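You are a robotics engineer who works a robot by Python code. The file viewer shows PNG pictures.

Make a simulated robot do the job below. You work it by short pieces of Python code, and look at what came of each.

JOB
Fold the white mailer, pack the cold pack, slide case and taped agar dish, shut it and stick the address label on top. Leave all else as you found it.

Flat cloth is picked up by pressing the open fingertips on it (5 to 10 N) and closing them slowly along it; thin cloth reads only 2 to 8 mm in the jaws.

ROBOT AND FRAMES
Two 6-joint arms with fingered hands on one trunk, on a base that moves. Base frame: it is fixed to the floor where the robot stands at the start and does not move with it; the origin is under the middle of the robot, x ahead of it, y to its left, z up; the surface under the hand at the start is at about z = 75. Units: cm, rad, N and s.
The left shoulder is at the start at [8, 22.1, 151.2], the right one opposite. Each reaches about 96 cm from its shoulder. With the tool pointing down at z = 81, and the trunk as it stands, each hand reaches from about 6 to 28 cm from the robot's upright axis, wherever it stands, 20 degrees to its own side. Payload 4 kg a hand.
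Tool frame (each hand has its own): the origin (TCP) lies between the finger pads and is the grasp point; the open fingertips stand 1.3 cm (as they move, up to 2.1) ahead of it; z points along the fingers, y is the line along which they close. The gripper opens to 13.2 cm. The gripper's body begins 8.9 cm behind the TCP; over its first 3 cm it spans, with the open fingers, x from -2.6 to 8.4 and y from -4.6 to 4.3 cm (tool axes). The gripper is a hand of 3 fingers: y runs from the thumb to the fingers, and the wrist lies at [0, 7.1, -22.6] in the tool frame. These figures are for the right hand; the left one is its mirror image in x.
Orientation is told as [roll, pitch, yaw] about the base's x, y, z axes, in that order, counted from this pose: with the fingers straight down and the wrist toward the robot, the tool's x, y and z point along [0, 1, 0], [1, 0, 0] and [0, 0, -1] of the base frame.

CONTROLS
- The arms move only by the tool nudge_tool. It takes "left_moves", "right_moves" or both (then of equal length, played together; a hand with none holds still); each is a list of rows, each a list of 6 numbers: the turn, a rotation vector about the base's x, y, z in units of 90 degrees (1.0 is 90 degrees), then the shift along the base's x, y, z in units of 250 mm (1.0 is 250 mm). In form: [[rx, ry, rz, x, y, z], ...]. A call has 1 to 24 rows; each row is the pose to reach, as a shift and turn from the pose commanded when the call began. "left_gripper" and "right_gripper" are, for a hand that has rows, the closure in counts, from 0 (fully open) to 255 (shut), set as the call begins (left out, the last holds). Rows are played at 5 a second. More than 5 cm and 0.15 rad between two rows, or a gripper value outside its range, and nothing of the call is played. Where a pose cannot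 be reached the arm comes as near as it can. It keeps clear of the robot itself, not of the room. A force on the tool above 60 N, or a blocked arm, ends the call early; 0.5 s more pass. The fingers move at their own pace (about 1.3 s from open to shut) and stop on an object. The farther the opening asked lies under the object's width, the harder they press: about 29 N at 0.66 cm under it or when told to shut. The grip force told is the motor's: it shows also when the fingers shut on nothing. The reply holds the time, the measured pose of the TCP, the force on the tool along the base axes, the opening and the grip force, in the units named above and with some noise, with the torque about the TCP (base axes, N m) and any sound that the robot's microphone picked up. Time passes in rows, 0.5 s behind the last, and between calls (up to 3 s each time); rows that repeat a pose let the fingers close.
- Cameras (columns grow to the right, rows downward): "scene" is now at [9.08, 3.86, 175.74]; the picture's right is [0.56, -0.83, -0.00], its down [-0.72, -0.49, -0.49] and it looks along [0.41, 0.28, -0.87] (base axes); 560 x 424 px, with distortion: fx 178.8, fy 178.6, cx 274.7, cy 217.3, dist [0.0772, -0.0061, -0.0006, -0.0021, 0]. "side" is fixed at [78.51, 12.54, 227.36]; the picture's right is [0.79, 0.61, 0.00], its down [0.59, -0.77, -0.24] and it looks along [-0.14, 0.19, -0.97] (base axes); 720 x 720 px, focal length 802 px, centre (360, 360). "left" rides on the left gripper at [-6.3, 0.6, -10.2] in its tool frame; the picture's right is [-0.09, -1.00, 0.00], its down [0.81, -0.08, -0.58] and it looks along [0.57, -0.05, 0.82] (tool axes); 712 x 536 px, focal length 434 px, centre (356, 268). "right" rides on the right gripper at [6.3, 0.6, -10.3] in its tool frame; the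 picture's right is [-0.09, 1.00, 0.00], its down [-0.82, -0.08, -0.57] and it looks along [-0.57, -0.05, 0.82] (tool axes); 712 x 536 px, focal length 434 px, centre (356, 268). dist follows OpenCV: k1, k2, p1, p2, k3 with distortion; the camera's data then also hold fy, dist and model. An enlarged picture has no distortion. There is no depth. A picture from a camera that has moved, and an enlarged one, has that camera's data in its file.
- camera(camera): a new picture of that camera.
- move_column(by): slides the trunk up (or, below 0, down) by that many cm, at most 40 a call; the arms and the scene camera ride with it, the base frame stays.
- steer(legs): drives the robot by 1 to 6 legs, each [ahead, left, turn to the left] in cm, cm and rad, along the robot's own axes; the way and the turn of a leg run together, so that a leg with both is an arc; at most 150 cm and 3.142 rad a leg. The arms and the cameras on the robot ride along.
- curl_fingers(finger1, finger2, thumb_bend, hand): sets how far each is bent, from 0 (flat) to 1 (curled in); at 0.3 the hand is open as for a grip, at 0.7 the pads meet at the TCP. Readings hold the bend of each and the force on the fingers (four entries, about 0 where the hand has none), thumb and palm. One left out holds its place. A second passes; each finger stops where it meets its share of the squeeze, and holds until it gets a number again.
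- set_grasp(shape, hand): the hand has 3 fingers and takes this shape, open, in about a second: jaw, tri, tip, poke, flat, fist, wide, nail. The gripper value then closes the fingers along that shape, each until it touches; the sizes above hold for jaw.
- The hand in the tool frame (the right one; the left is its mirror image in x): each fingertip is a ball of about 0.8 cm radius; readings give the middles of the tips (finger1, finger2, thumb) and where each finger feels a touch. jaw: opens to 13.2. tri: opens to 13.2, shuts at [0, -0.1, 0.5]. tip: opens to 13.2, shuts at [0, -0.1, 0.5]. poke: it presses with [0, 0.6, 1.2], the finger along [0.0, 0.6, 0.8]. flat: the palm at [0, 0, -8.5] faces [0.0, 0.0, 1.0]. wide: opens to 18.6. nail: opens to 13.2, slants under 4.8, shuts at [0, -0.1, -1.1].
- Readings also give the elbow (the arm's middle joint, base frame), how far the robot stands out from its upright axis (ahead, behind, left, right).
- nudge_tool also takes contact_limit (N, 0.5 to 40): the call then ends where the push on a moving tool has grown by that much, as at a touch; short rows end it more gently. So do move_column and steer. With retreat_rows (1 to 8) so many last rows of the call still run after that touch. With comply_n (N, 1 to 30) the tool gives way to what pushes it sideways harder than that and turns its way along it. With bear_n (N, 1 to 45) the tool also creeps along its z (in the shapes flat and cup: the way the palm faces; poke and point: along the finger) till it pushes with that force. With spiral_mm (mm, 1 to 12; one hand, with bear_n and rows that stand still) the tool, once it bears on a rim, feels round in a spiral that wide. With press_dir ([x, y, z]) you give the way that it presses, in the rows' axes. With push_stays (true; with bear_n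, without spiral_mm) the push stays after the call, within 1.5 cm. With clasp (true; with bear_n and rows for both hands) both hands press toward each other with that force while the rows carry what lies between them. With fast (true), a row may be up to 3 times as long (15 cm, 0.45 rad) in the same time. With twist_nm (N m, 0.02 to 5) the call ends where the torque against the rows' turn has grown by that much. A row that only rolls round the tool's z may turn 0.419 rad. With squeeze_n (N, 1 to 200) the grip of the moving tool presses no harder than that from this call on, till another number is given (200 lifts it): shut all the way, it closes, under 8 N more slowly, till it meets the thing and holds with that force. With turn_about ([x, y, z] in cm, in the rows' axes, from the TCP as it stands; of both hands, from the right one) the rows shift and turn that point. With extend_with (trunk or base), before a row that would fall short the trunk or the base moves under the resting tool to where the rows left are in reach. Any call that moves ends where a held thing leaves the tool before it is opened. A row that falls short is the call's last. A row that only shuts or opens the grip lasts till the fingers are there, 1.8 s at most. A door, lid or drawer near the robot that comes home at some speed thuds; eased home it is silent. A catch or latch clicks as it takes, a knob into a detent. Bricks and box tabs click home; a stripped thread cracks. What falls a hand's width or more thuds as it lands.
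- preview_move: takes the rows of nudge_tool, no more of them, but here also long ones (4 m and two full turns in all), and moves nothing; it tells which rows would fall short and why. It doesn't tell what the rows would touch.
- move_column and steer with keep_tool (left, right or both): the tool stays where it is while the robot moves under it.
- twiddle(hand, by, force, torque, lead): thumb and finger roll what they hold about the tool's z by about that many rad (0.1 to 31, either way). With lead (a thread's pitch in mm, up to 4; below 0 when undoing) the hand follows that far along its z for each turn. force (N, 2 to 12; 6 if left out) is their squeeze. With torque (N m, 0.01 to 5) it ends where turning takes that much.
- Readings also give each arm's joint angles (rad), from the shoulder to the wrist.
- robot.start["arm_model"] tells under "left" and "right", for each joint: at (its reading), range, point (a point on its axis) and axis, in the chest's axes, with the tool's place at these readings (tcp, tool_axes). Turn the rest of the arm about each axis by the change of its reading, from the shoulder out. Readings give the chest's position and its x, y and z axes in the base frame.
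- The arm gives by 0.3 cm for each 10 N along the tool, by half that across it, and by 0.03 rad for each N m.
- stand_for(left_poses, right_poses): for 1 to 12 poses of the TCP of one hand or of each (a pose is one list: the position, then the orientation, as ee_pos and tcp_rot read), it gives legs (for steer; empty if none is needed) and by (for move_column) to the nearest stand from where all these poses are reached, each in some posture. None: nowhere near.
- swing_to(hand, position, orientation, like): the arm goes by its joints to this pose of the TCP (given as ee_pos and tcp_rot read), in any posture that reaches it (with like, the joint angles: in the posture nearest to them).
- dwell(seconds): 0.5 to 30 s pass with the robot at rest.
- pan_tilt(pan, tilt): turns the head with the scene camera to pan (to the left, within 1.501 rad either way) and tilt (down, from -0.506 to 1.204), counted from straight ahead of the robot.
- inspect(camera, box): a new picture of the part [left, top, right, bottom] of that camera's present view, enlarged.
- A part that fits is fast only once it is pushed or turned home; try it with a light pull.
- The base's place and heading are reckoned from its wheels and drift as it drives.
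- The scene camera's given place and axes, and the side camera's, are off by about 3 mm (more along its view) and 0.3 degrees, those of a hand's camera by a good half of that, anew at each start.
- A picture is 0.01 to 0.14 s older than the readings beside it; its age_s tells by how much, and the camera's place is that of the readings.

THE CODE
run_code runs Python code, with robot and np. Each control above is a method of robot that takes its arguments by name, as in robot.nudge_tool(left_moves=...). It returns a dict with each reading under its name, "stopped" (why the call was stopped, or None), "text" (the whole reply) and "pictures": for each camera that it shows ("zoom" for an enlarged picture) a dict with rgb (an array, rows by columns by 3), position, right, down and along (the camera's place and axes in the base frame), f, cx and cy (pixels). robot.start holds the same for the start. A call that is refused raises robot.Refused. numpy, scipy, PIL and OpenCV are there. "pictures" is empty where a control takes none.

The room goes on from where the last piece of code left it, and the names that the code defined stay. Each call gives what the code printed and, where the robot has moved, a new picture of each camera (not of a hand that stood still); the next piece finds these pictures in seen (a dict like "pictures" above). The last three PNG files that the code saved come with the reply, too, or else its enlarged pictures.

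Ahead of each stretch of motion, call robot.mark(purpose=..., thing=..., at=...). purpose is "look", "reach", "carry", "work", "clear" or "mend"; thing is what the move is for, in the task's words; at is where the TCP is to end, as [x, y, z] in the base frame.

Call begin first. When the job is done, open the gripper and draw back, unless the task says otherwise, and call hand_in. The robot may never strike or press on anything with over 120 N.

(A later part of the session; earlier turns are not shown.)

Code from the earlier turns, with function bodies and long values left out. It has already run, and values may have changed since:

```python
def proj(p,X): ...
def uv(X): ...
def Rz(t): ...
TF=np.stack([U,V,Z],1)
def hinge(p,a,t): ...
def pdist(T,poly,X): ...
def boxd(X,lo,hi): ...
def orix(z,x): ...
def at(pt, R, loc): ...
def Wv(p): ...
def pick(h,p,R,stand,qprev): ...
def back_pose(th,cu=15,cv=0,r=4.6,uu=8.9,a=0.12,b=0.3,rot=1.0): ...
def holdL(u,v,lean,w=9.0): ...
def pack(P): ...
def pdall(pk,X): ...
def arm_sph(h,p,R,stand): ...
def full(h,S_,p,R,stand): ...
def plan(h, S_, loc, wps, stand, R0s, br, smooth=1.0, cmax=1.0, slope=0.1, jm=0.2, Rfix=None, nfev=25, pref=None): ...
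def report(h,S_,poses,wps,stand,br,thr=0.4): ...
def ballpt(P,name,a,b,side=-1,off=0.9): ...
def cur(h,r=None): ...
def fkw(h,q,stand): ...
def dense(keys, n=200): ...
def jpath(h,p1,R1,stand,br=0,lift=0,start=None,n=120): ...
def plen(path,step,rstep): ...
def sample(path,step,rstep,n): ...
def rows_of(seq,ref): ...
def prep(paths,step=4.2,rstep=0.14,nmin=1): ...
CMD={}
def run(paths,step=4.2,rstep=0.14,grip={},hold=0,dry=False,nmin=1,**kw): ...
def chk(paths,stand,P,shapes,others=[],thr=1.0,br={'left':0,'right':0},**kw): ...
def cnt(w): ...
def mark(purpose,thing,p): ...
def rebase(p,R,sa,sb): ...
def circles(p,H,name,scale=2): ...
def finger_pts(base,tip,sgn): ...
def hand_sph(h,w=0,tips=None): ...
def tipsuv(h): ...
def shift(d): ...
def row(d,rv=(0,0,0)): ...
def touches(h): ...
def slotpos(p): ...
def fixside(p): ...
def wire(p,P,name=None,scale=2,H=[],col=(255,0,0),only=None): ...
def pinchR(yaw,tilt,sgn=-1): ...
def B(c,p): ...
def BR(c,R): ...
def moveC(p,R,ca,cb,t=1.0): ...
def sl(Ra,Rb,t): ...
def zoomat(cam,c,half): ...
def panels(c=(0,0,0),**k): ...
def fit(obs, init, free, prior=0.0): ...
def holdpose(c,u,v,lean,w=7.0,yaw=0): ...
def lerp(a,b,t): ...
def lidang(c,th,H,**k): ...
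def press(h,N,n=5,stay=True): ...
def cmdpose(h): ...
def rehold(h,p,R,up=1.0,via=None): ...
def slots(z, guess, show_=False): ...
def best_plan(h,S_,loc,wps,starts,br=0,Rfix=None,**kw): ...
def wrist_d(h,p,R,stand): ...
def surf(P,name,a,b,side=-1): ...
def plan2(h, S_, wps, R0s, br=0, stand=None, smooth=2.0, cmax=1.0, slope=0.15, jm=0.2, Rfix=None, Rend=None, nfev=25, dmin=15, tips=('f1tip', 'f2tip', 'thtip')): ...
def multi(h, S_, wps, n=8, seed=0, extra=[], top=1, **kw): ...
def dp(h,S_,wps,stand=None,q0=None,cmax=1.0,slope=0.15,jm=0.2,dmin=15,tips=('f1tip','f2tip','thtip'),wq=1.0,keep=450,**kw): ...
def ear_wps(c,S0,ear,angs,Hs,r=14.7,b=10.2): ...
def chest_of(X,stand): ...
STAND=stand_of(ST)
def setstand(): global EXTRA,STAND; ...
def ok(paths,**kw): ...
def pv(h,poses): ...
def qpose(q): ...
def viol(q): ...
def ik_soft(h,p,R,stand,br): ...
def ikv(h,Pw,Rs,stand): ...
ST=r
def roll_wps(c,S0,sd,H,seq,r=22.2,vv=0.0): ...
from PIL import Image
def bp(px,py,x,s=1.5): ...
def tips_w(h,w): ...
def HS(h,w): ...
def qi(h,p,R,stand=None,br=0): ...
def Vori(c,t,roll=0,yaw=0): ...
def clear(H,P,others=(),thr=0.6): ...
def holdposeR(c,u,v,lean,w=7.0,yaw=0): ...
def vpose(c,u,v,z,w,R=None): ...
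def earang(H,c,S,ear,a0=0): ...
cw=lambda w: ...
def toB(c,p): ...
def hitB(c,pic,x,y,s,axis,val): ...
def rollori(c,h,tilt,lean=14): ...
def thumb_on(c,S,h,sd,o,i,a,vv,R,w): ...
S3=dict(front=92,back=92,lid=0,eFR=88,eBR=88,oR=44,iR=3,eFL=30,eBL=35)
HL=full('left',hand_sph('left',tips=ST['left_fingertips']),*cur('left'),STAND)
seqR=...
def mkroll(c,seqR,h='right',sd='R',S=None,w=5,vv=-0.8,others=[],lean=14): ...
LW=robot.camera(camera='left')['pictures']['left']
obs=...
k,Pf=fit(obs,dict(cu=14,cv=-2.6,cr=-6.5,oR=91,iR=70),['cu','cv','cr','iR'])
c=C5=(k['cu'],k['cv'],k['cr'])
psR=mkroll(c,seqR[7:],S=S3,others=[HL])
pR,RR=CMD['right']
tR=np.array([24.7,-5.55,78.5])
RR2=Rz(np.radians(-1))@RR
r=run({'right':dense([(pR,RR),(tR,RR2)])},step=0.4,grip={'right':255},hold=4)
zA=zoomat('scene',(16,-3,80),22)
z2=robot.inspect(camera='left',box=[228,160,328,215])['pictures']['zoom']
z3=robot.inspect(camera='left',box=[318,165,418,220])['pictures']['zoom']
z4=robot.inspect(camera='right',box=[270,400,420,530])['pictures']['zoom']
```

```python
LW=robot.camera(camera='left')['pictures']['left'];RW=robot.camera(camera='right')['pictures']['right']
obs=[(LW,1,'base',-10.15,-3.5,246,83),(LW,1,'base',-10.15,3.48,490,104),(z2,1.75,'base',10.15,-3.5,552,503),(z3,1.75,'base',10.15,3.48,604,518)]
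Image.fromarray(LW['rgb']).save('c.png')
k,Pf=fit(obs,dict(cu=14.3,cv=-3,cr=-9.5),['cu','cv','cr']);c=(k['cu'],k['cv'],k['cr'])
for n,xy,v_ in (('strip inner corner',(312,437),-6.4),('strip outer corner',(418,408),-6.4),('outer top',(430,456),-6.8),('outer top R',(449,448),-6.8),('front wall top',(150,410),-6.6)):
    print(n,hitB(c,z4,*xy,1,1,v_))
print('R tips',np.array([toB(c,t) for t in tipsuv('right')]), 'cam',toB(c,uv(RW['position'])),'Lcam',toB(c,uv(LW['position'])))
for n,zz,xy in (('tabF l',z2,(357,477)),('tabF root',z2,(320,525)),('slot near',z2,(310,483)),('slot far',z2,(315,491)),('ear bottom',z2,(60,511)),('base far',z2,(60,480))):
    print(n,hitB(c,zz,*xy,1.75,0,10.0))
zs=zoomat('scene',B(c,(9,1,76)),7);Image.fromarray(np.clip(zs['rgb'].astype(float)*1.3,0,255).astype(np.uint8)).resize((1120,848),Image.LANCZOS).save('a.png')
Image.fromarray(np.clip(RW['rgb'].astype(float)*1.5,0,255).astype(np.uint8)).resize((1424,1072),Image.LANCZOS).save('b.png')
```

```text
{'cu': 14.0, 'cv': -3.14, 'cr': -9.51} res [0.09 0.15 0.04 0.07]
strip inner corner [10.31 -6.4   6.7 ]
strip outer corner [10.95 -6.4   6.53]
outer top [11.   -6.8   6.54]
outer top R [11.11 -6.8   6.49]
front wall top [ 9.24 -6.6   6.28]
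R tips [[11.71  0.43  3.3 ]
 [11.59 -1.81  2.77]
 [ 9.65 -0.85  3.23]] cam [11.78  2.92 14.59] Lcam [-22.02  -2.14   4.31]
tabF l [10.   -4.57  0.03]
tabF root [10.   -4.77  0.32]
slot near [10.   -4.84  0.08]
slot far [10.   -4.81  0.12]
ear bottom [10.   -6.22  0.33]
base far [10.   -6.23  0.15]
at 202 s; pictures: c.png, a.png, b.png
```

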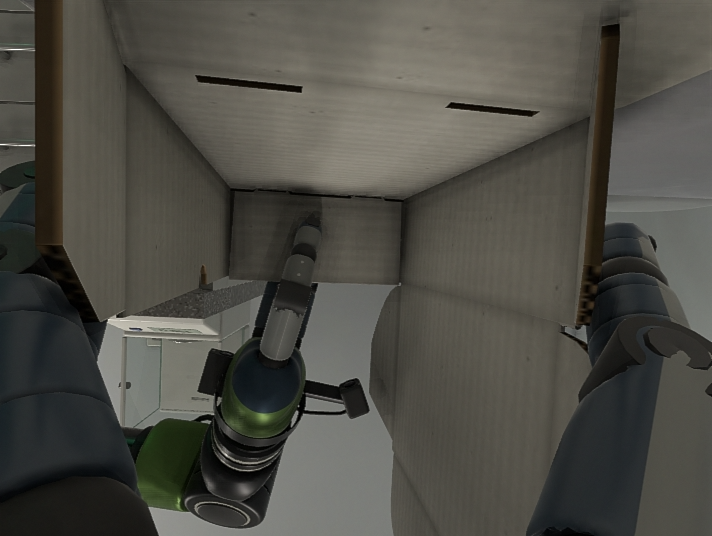

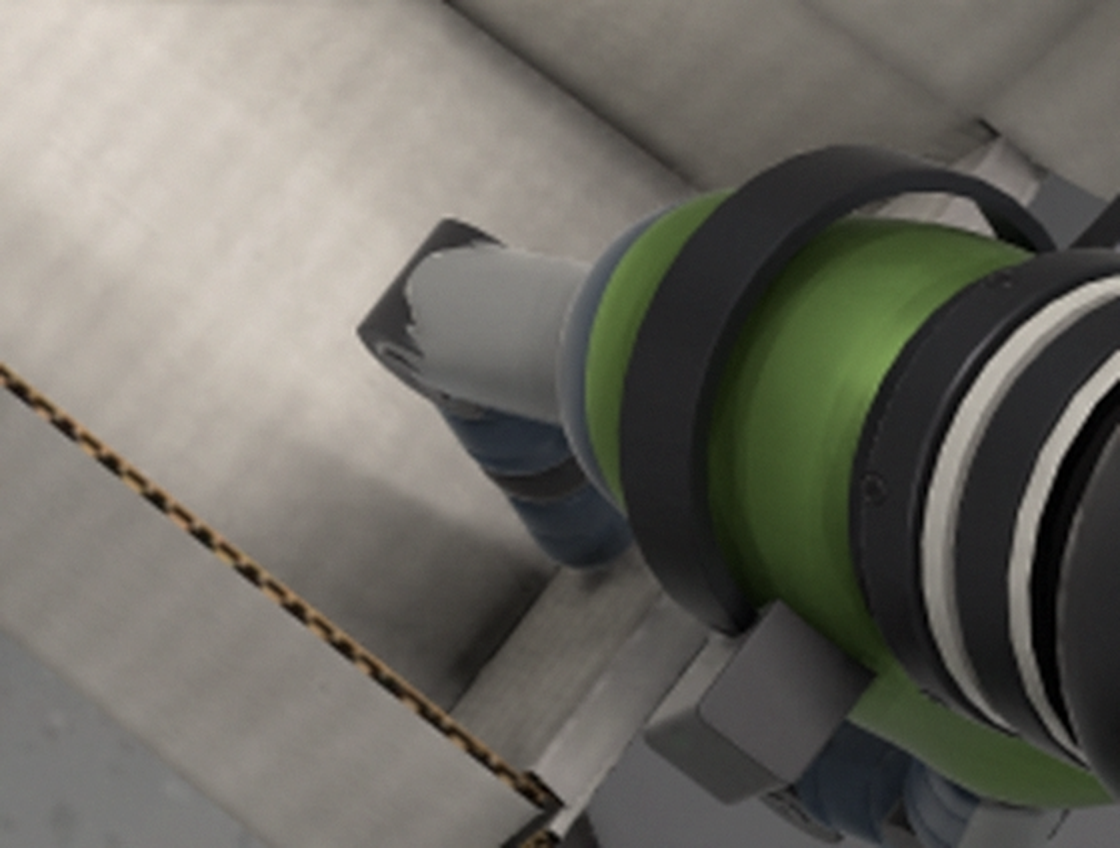

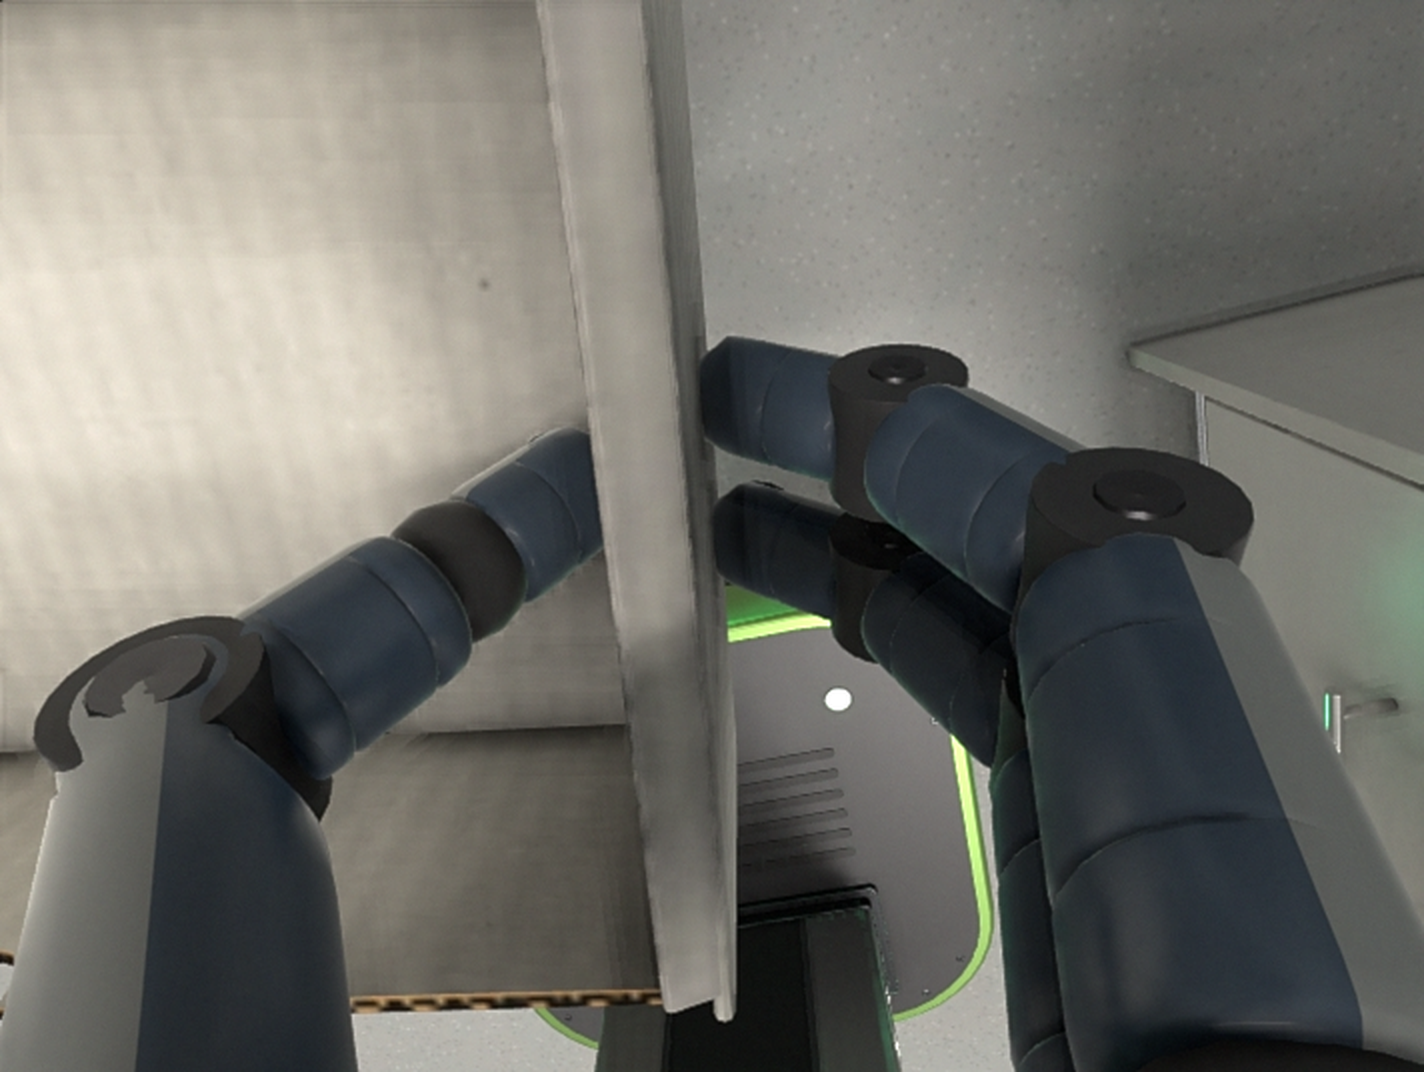

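```python
def moveB(c0,c1,p,R,t=1.0):
    cc=np.array(c0)+(np.array(c1)-np.array(c0))*t;b=toB(c0,p)
    return B(cc,(b[0],b[1],p[2])),Rz(np.radians(cc[2]-c0[2]))@R
c0=c;c1=(10.3,-2.7,7.0)
pR,RR=cur('right');pL,RL=cur('left')
ts=np.linspace(0,1,8)
pathR=dense([moveB(c0,c1,pR,RR,t) for t in ts])
pathL=dense([(moveB(c0,c1,pL+[-0.1,0,0],RL,t)[0] if t>0 else pL,Rz(np.radians(10*t))@RL) for t in ts])
print(pathR[-1][0],qi('right',*pathR[-1]),pathL[-1][0],qi('left',*pathL[-1]))
if ok({'left':pathL,'right':pathR}):
    mark('carry','white mailer',pathR[-1][0])
    r=run({'left':pathL,'right':pathR},step=1.0,rstep=0.05)
    touches('left');touches('right')
    c=c1
    zA=zoomat('scene',(10,-3,80),24);wire(zA,panels(c,**dict(S3,oR=90,iR=180,back=91,front=91)),'a.png',scale=2.2)
```

```text
[21.54 -2.1  78.49] q [-0.13  0.16  1.42  0.72 -1.41  1.41] m 0.60 D 59 wd 44 [ 0.31 -4.25 79.2 ] q [ 0.23  0.    1.34  1.23 -0.84  2.77] m 0.23 D 61 wd 37
t 204.3 stopped: None | base [41.9, -52.79, 0.839] chest [42.08, -52.83, 140.1]
  left uvz [ 0.16 -4.26 79.31] z [ 0.83  0.12 -0.55] y [ 0.12 -0.99 -0.04] F [-3.67  1.2   0.8 ] w 12.78 g 1.1 ff [1.4, 1.2, 0.0, 0.0, 6.4, 0.0]
  right uvz [21.55 -2.18 78.56] z [-0.02  0.24 -0.97] y [0.99 0.12 0.01] F [ 4.29 -1.46 -0.2 ] w 1.48 g 29.1 ff [12.0, 11.3, 0.0, 0.1, 19.1, 0.0]
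  >> left joints allow a turn about the tool's z of: [2.094, 0.0]
  >> right joints allow a turn about the tool's z of: [1.222, -1.571]
   touch left [-1.19  6.32  0.32] rel [ 0.   -0.68 -0.21] 0.71 at [  0.55 -10.53  77.89]
   touch left [1.12 6.22 0.37] rel [-0.18 -0.67  0.06] 0.7 at [  1.84 -10.34  79.79]
   touch left [ 0.23 -6.57 -1.42] rel [ 0.25  1.53 -1.51] 2.16 at [-1.69  2.09 80.54]
   touch right [ 1.18 -0.31  0.33] rel [-0.01 -0.65  0.04] 0.65 at [21.09 -1.   78.52]
   touch right [-1.14 -0.31  0.28] rel [ 0.05 -0.49 -0.01] 0.49 at [21.37 -3.25 78.01]
   touch right [-0.06 -1.19  0.08] rel [-0.08  0.62  0.05] 0.63 at [20.37 -2.37 78.46]
at 204 s; pictures: scene, right, left, side, a.png
```

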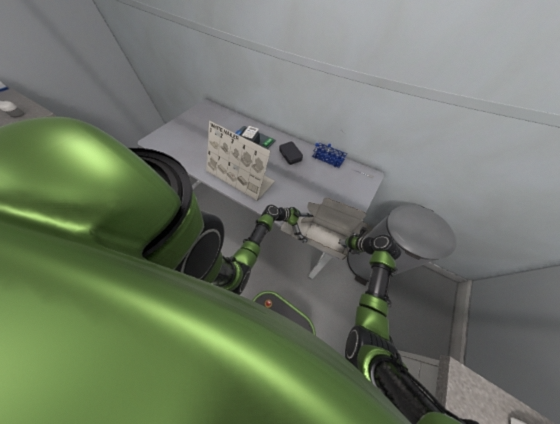

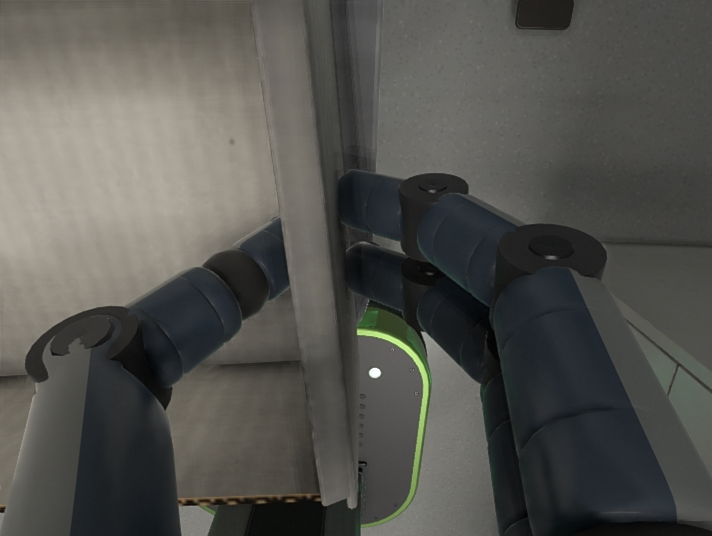

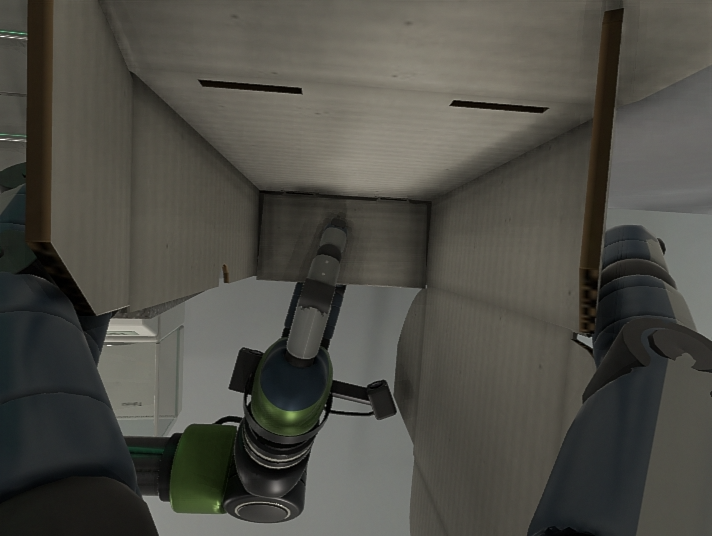

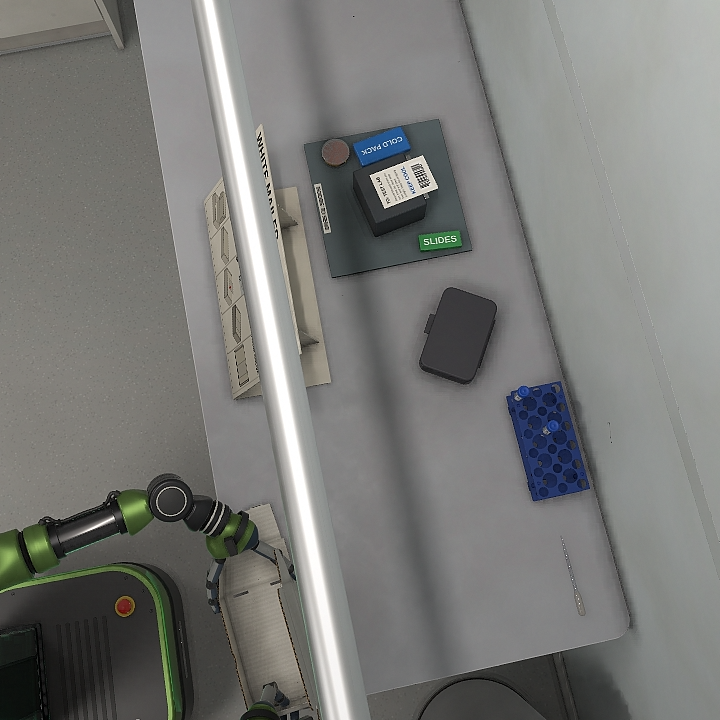

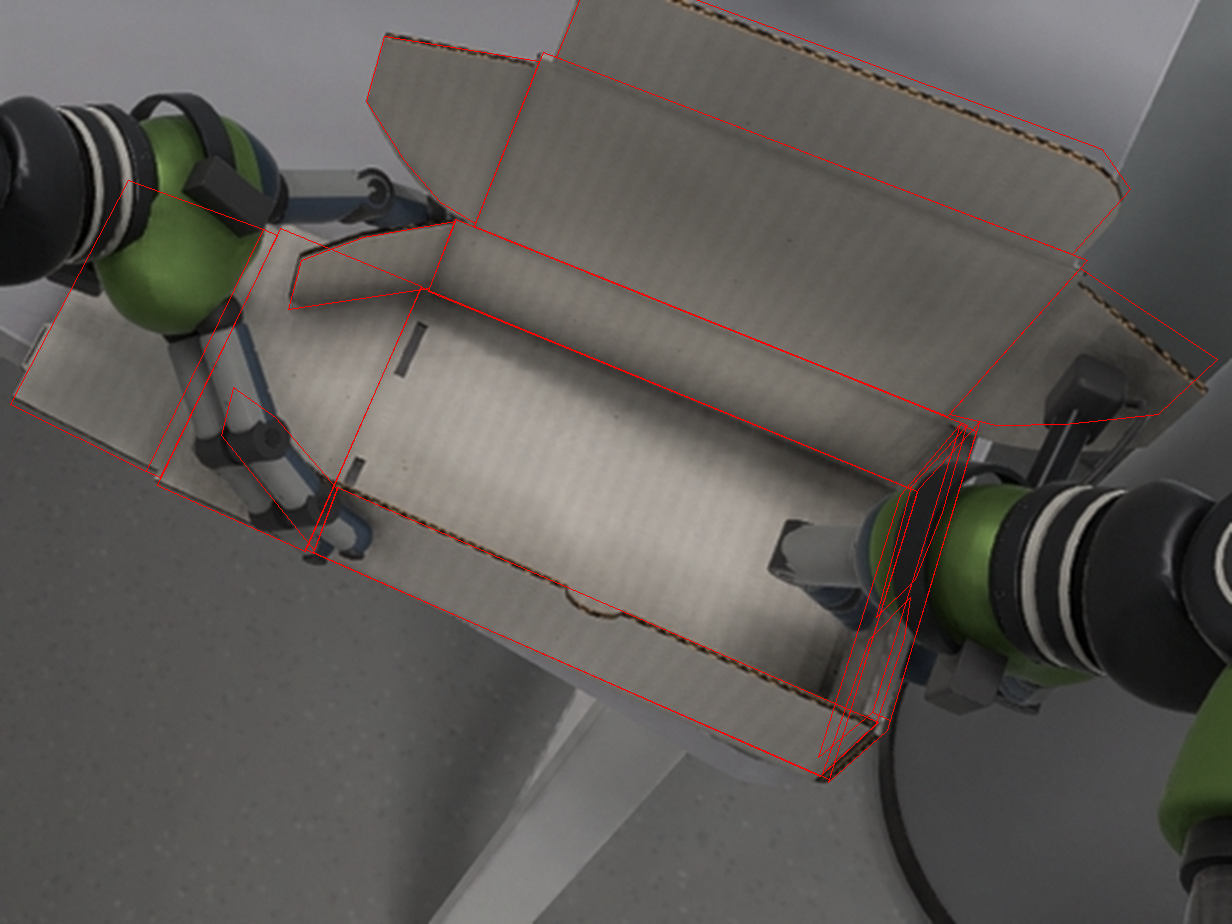

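```python
pR,RR=CMD['right'];tR=pR+[0.3,0.03,-1.4]
mark('work','white mailer: press the right inner wall home',tR)
r=run({'right':dense([(pR,RR),(tR,RR)])},step=0.5,contact_limit=25)
touches('right');print(ST['right_fingertips'])
def tabpic():
    z2=robot.inspect(camera='left',box=[250,165,440,225])['pictures']['zoom'];a=np.clip(z2['rgb'].astype(float)*2.0,0,255).astype(np.uint8);Image.fromarray(a[150:400]).resize((1424,500),Image.LANCZOS).save('a.png');return z2
z2=tabpic()
```

```text
t 205.8 stopped: None | base [41.89, -52.79, 0.839] chest [41.75, -53.15, 140.04]
  left uvz [ 0.06 -4.39 79.41] z [ 0.83  0.12 -0.55] y [ 0.12 -0.99 -0.04] F [-3.69  1.84  0.7 ] w 12.77 g 0.3 ff [1.7, 0.9, 0.0, 0.1, 6.0, 0.0]
  right uvz [21.62 -1.89 78.19] z [-0.03  0.25 -0.97] y [ 0.99  0.13 -0.  ] F [-0.28 -4.73 21.  ] w 1.69 g 29.5 ff [13.1, 14.2, 0.0, 0.1, 28.2, 0.0]
  >> right joints allow a turn about the tool's z of: [1.222, -4.712]
   touch right [ 1.09 -0.49  0.25] rel [-0.14 -0.57  0.08] 0.59 at [20.99 -0.85 78.22]
   touch right [-1.11 -0.36  0.23] rel [ 0.11 -0.48  0.12] 0.51 at [21.39 -2.95 77.69]
   touch right [ 0.   -1.3   0.01] rel [-0.02  0.54  0.  ] 0.54 at [20.33 -2.06 78.18]
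[[1.23, 0.08, 0.17], [-1.22, 0.12, 0.11], [0.02, -1.84, 0.01]]
at 206 s; pictures: scene, right, side, a.png
```

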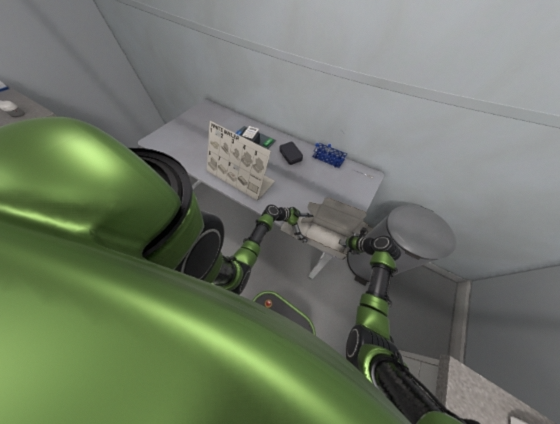

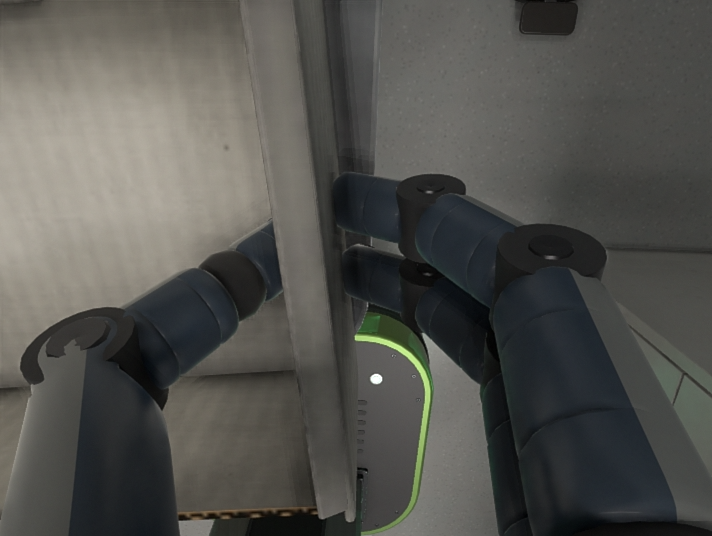

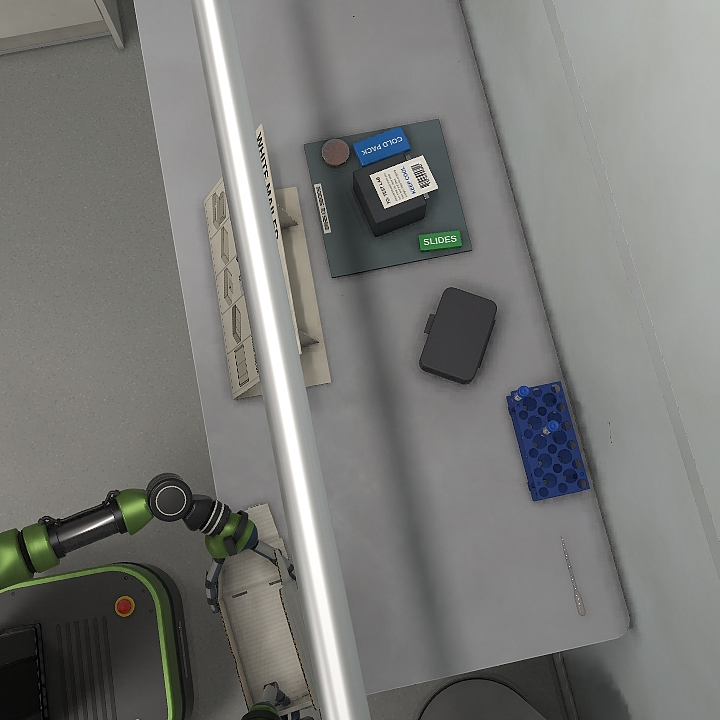

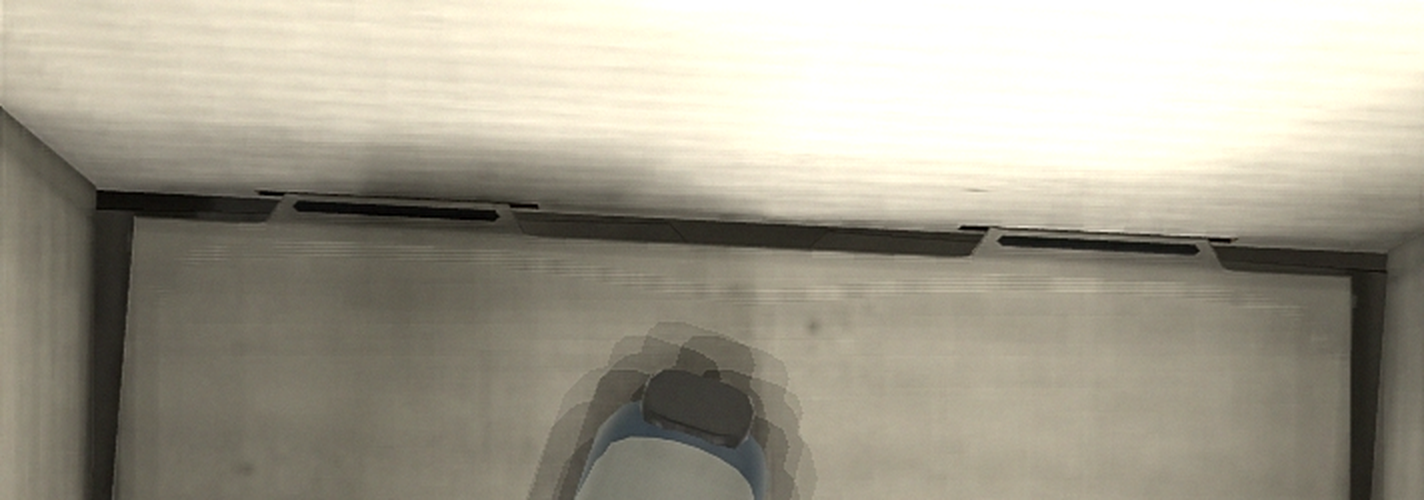

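```python
pR,RR=CMD['right']
r=run({'right':dense([(pR,RR),(pR+[0.1,0,-0.05],RR)])},nmin=2,hold=3,squeeze_n=14)
touches('right');print(ST['right_fingertips'])
z2=tabpic()
```

```text
t 207.1 stopped: None | base [41.9, -52.79, 0.839] chest [41.87, -52.88, 139.97]
  left uvz [ 0.2  -4.35 79.3 ] z [ 0.83  0.12 -0.55] y [ 0.12 -0.99 -0.04] F [-4.51  1.26  0.8 ] w 12.77 g 0.5 ff [1.7, 1.1, 0.0, 0.0, 5.5, 0.0]
  right uvz [21.73 -1.9  77.64] z [-0.03  0.24 -0.97] y [ 0.99  0.12 -0.  ] F [ 1.05 -1.07 10.7 ] w 1.54 g 13.9 ff [4.9, 5.2, 0.0, 0.0, 10.7, 0.0]
  >> right joints allow a turn about the tool's z of: [1.222, -4.712]
   touch right [ 1.23 -0.38  0.21] rel [-0.02 -0.58 -0.07] 0.58 at [21.2  -0.71 77.74]
   touch right [-1.   -0.34  0.28] rel [ 0.17 -0.41 -0.02] 0.44 at [21.5  -2.83 77.12]
   touch right [ 0.04 -1.44  0.09] rel [0.08 0.61 0.05] 0.62 at [20.29 -2.01 77.56]
[[1.25, 0.2, 0.28], [-1.17, 0.07, 0.3], [-0.04, -2.05, 0.04]]
at 207 s; pictures: scene, right, side, a.png
```

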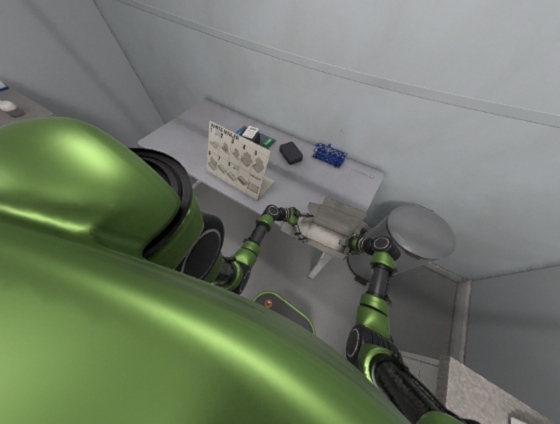

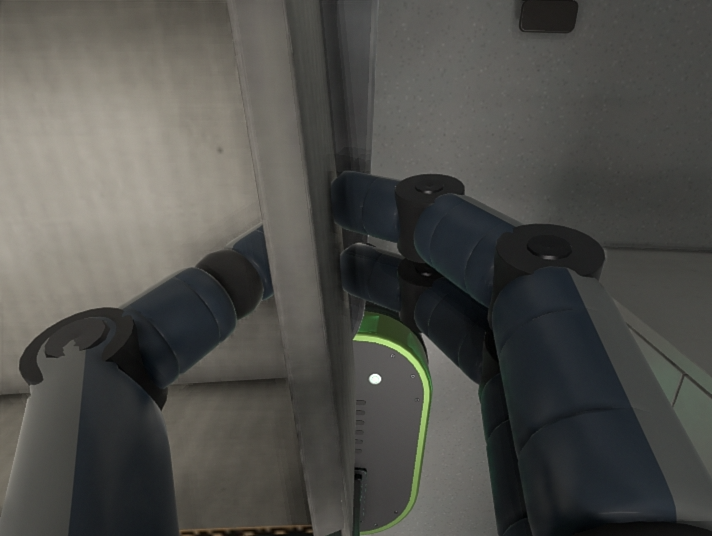

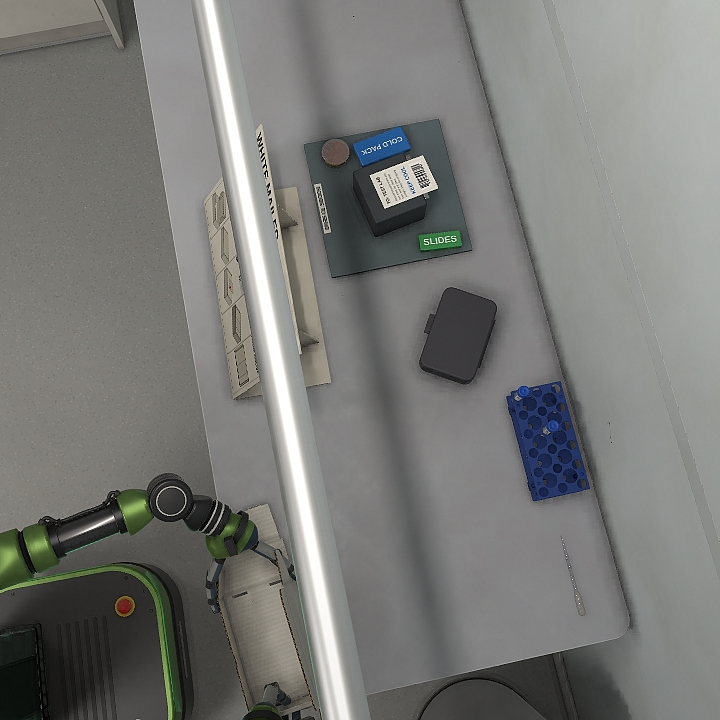

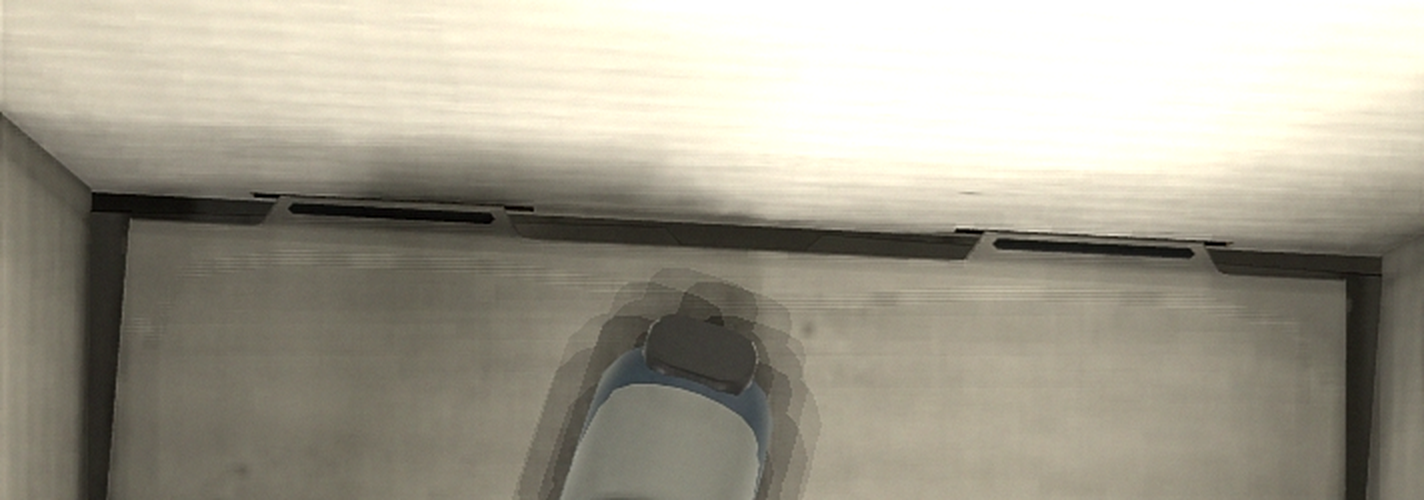

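```python
LW=robot.camera(camera='left')['pictures']['left'];RW=robot.camera(camera='right')['pictures']['right']
Image.fromarray(LW['rgb']).save('c.png')
def darkslots(pic,c,which):
    out=[]
    for a,b in which:
        q=proj(pic,Wv(B(c,(a,b,75.35))))[0];g=np.asarray(pic['rgb']).astype(float).mean(2)
        x0,y0=int(q[0]),int(q[1]);sub=g[max(y0-22,0):y0+22,max(x0-75,0):x0+75];m=sub<0.5*np.median(sub)
        from scipy import ndimage as ni
        lab,n=ni.label(m)
        if n==0: continue
        j=1+np.argmax([(lab==i+1).sum() for i in range(n)]);yy,xx=np.where(lab==j)
        out.append((pic,1,'base',a,b,(xx.min()+xx.max())/2+max(x0-75,0)+0.5,yy.mean()+max(y0-22,0)+0.5))
    return out
o1=darkslots(LW,c,[(-10.15,-3.5),(-10.15,3.48)]);print([x[3:] for x in o1])
obs=o1+[(z2,2,'base',10.15,-3.5,392,302+202),(z2,2,'base',10.15,3.48,1092,302+237)]
k,Pf=fit(obs,dict(cu=10.3,cv=-2.7,cr=7),['cu','cv','cr']);c=C6=(k['cu'],k['cv'],k['cr'])
print('R tips',np.array([toB(c,t) for t in tipsuv('right')]));print('L tips',np.array([toB(c,t) for t in tipsuv('left')]))
HR=full('right',hand_sph('right',tips=ST['right_fingertips']),*cur('right'),STAND)
S4=dict(front=86,back=86,lid=0,eFR=90,eBR=90,oR=91,iR=180,eFL=70,eBL=70,dR=10);P4=panels(c,**S4)
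for t,roll,yaw in ((33,3,0),(33,8,0),(33,8,-6),(25,8,0),(25,5,-6),(20,5,0)):
    R=Vori(c,t,roll,yaw);p=at(B(c,(10.3,-5.0,75.25+6.75+0.8)),R,tips_w('left',7.5)[0]);H=full('left',HS('left',7.5),p,R,STAND)
    print(t,roll,yaw,p,qi('left',p,R),clear(H,P4,[HR],0.8),toB(c,p+TF.T@R@np.array(tips_w('left',7.5)[2])))
```

```text
[(-10.15, -3.5, np.float64(248.0), np.float64(92.01114922813036)), (-10.15, 3.48, np.float64(497.0), np.float64(107.33918669131239))]
{'cu': 10.36, 'cv': -2.75, 'cr': 6.83} res [0.03 0.04 0.15 0.14]
R tips [[11.59  0.77  2.43]
 [11.47 -1.57  1.81]
 [ 9.34 -0.55  2.34]]
L tips [[-10.48  -7.33   2.51]
 [ -9.3   -7.3    4.71]
 [-10.08   7.72   4.27]]
33 3 0 [21.01 -1.94 84.24] q [-0.3   0.07  1.41  0.8  -0.46 -2.89] m 0.11 D 60 wd 40 {'th-lid': 0.7, 'f1tip-eFR': 0.4, 'f1tip-oR': 0.2, 'f1-sR': 0.7, 'f1tip-sR': 0.1, 'f1-iR': 0.7, 'f1tip-iR': 0.1, 'f1-other': 0.5, 'f2-other': -1.2, 'f2tip-other': -0.3} [11.16  4.18  8.96]
33 8 0 [21.24 -2.06 84.56] q [-0.3   0.07  1.4   0.94 -0.45 -3.08] m -0.08 D 60 wd 40 {'f1tip-eFR': 0.4, 'f1tip-oR': 0.2, 'f1-sR': 0.7, 'f1tip-sR': 0.1, 'f1-iR': 0.7, 'f1tip-iR': 0.1, 'f1-other': 0.5, 'f2-other': -1.0, 'f2tip-other': -0.2} [11.59  4.    9.63]
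33 8 -6 [21.7  -2.09 84.56] q [-0.28  0.12  1.34  1.07 -0.55  3.04] m -0.04 D 61 wd 42 {'th-lid': 0.7, 'f1tip-eFR': 0.4, 'f1tip-oR': 0.2, 'f1-sR': 0.7, 'f1tip-sR': 0.1, 'f1-iR': 0.7, 'f1tip-iR': 0.1, 'f1-other': 0.3, 'f2-other': -1.1, 'f2tip-other': -0.2, 'th-other': 0.5} [12.52  3.81  9.63]
25 8 0 [20.99 -2.09 84.63] q [-0.26  0.07  1.32  1.38 -0.44  2.85] m 0.15 D 61 wd 40 {'f1tip-eFR': 0.4, 'f1tip-oR': 0.2, 'f1-sR': 0.6, 'f1tip-sR': 0.1, 'f1-iR': 0.6, 'f1tip-iR': 0.1, 'f1-other': 0.6, 'f2-other': -0.9, 'f2tip-other': -0.4} [11.29  4.    9.79]
25 5 -6 [21.35 -2.   84.42] q [-0.24  0.13  1.25  1.35 -0.55  2.88] m 0.12 D 63 wd 42 {'th-lid': 0.4, 'f1tip-eFR': 0.4, 'f1tip-oR': 0.2, 'f1-sR': 0.6, 'f1tip-sR': 0.1, 'f1-iR': 0.6, 'f1tip-iR': 0.1, 'f1-other': 0.3, 'f2-other': -1.1, 'f2tip-other': -0.4} [12.04  3.98  9.36]
20 5 0 [20.74 -2.03 84.43] q [-0.25  0.08  1.26  1.56 -0.46  2.75] m 0.25 D 62 wd 39 {'th-lid': 0.8, 'f1tip-eFR': 0.4, 'f1tip-oR': 0.2, 'f1-sR': 0.5, 'f1tip-sR': 0.1, 'f1-iR': 0.5, 'f1tip-iR': 0.1, 'f1-other': 0.6, 'f2-other': -0.8, 'f2tip-other': -0.5} [10.93  4.11  9.42]
at 207 s; pictures: c.png
```

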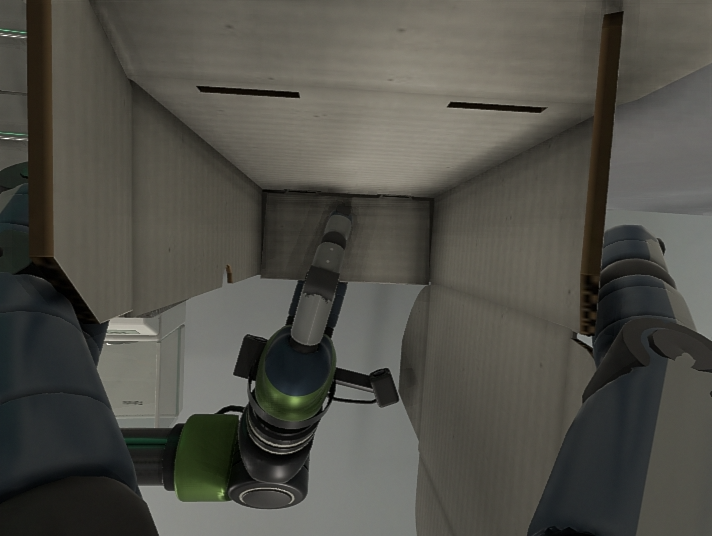

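```python
RV=Vori(c,33,3)
pL,RL=cur('left');pa=vpose(c,-13.2,0,3.7,5);pb=vpose(c,-8.8,0,3.7,5)
print(pL,pa,pb,qi('left',pa,RV),qi('left',pb,RV))
mark('work','white mailer: left ears',pb)
r=run({'left':dense([(pL,RL),(pa,RV)])},step=1.5,squeeze_n=12)
if not r['stopped']:
    r=run({'left':dense([CMD['left'],CMD['left']])},nmin=1,grip={'left':cw(5)})
print(ST['left_fingertips']);touches('left')
zA=zoomat('scene',(2,-3,79),15);Image.fromarray(zA['rgb']).resize((1120,848),Image.LANCZOS).save('a.png')
```

```text
[ 0.2  -4.35 79.3 ] [-3.14 -4.37 79.21] [ 1.23 -3.84 79.21] q [ 0.32  0.03  1.3   1.25 -0.94  2.7 ] m 0.30 D 62 wd 38 q [ 0.21  0.02  1.32  1.24 -0.83  2.76] m 0.25 D 61 wd 37
t 208.7 stopped: stopped in row 4 (left hand): the held thing left the tool; the commanded pose is now the measured one | base [41.9, -52.79, 0.839] chest [41.96, -53.01, 140.0]
  left uvz [-2.88 -4.42 79.22] z [ 0.83  0.09 -0.54] y [ 0.08 -1.   -0.04] F [-0.32  0.52  0.3 ] w 12.95 g 0.1 ff [0.0, 0.0, 0.0, 0.0, 0.0, 0.0]
  right uvz [21.77 -1.91 77.69] z [-0.03  0.24 -0.97] y [ 0.99  0.12 -0.  ] F [-1.61 -0.73  3.9 ] w 1.29 g 14.2 ff [4.4, 4.5, 0.1, 0.0, 9.7, 0.0]
  >> left joints allow a turn about the tool's z of: [1.92, -0.175]
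  >> stopped in row 4 (left hand): the held thing left the tool; the commanded pose is now the measured one
[[-1.2, 7.28, 0.52], [1.22, 7.29, 0.51], [0.09, -7.42, 0.39]]
at 209 s; pictures: scene, left, side, a.png
```

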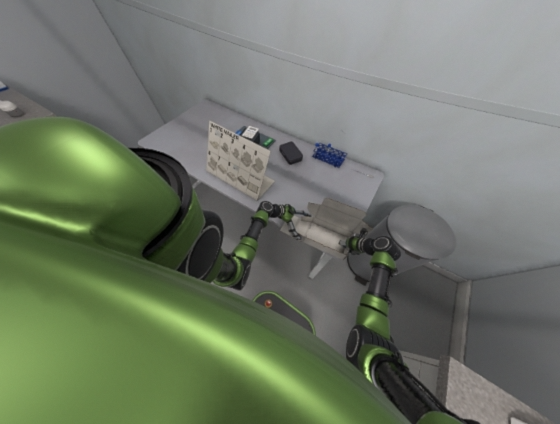

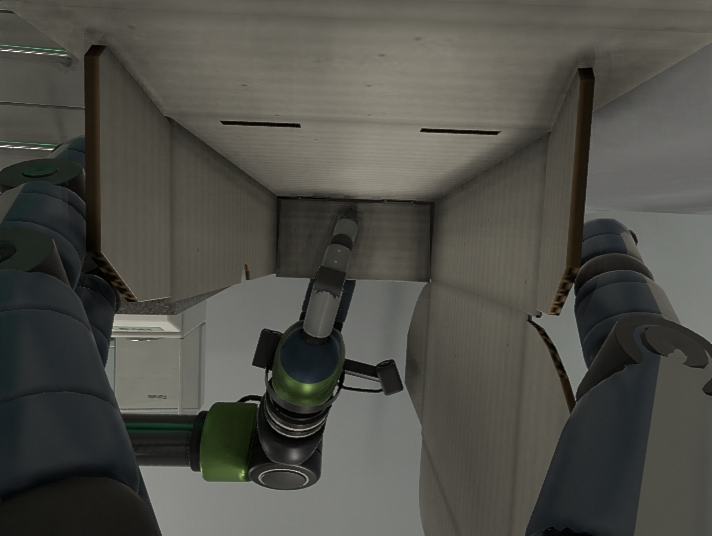

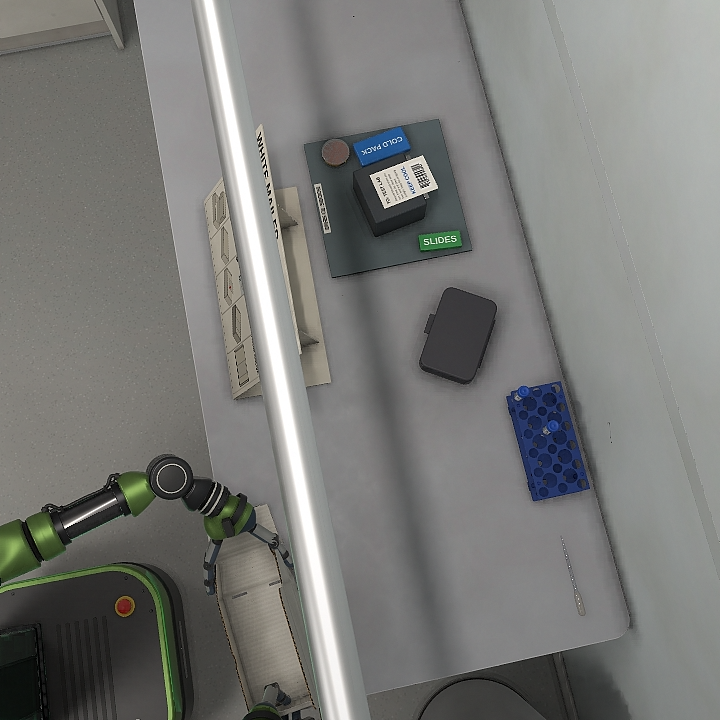

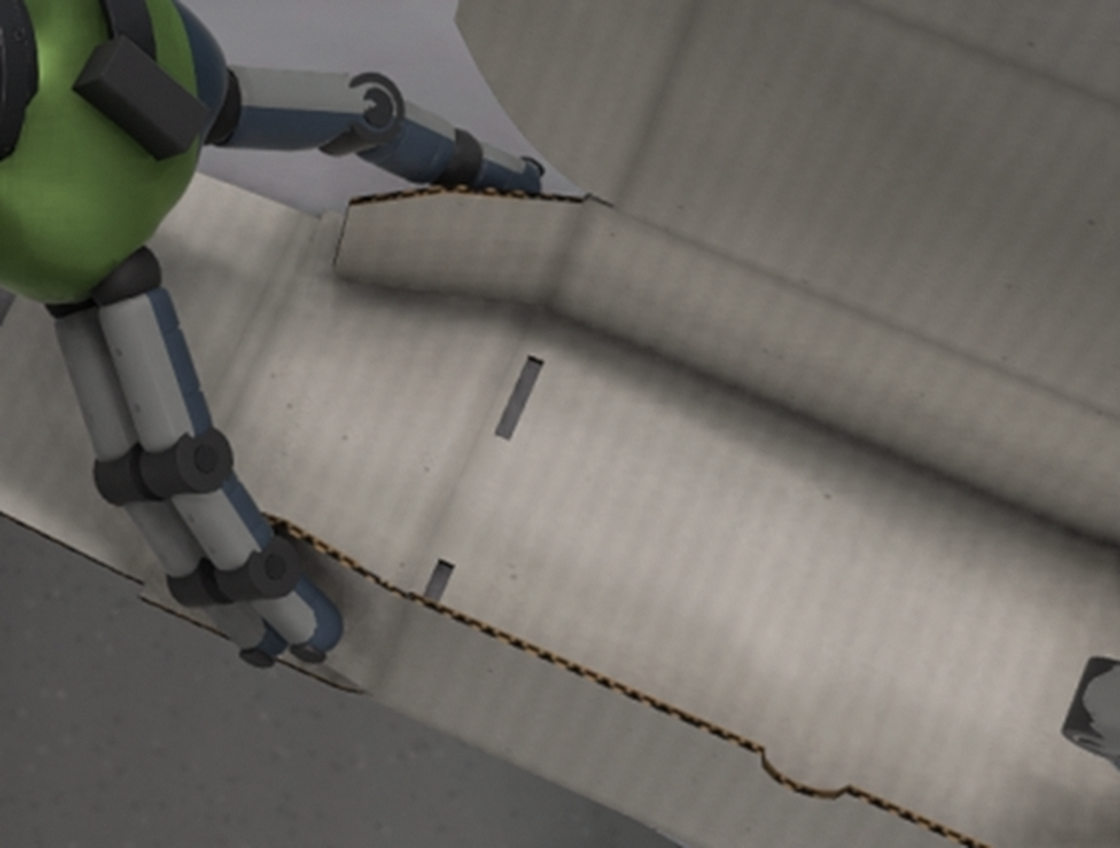

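```python
pL,RL=cur('left')
r=run({'left':dense([(pL,RL),(pa,RV)])},nmin=2,hold=5,grip={'left':cw(5)},squeeze_n=15)
print(ST['left_fingertips']);touches('left')
zA=zoomat('scene',(2,-3,79),15);Image.fromarray(zA['rgb']).resize((1120,848),Image.LANCZOS).save('a.png')
```

```text
t 210.8 stopped: None | base [41.9, -52.79, 0.839] chest [41.96, -53.02, 140.01]
  left uvz [-3.11 -4.37 79.19] z [ 0.83  0.1  -0.54] y [ 0.09 -1.   -0.04] F [-2.29 -1.18 -0.3 ] w 6.97 g 4.9 ff [0.4, 1.8, 0.0, 0.0, 0.9, 0.0]
  right uvz [21.83 -1.9  77.79] z [-0.03  0.24 -0.97] y [0.99 0.12 0.  ] F [1.72 1.22 3.  ] w 0.96 g 14.6 ff [7.9, 4.7, 0.1, 0.1, 11.0, 0.1]
  >> left joints allow a turn about the tool's z of: [2.094, -0.175]
[[-1.3, 4.23, 0.57], [1.21, 4.51, 0.52], [-0.01, -4.33, 0.5]]
   touch left [-0.97  3.57  0.79] rel [ 0.33 -0.66  0.22] 0.77 at [-2.66 -7.86 77.79]
   touch left [1.31 3.85 0.85] rel [ 0.1  -0.66  0.33] 0.74 at [-1.35 -8.1  79.66]
   touch left [ 0.36 -3.99  1.09] rel [0.37 0.34 0.59] 0.77 at [-2.37 -0.29 79.07]
at 211 s; pictures: scene, left, side, a.png
```

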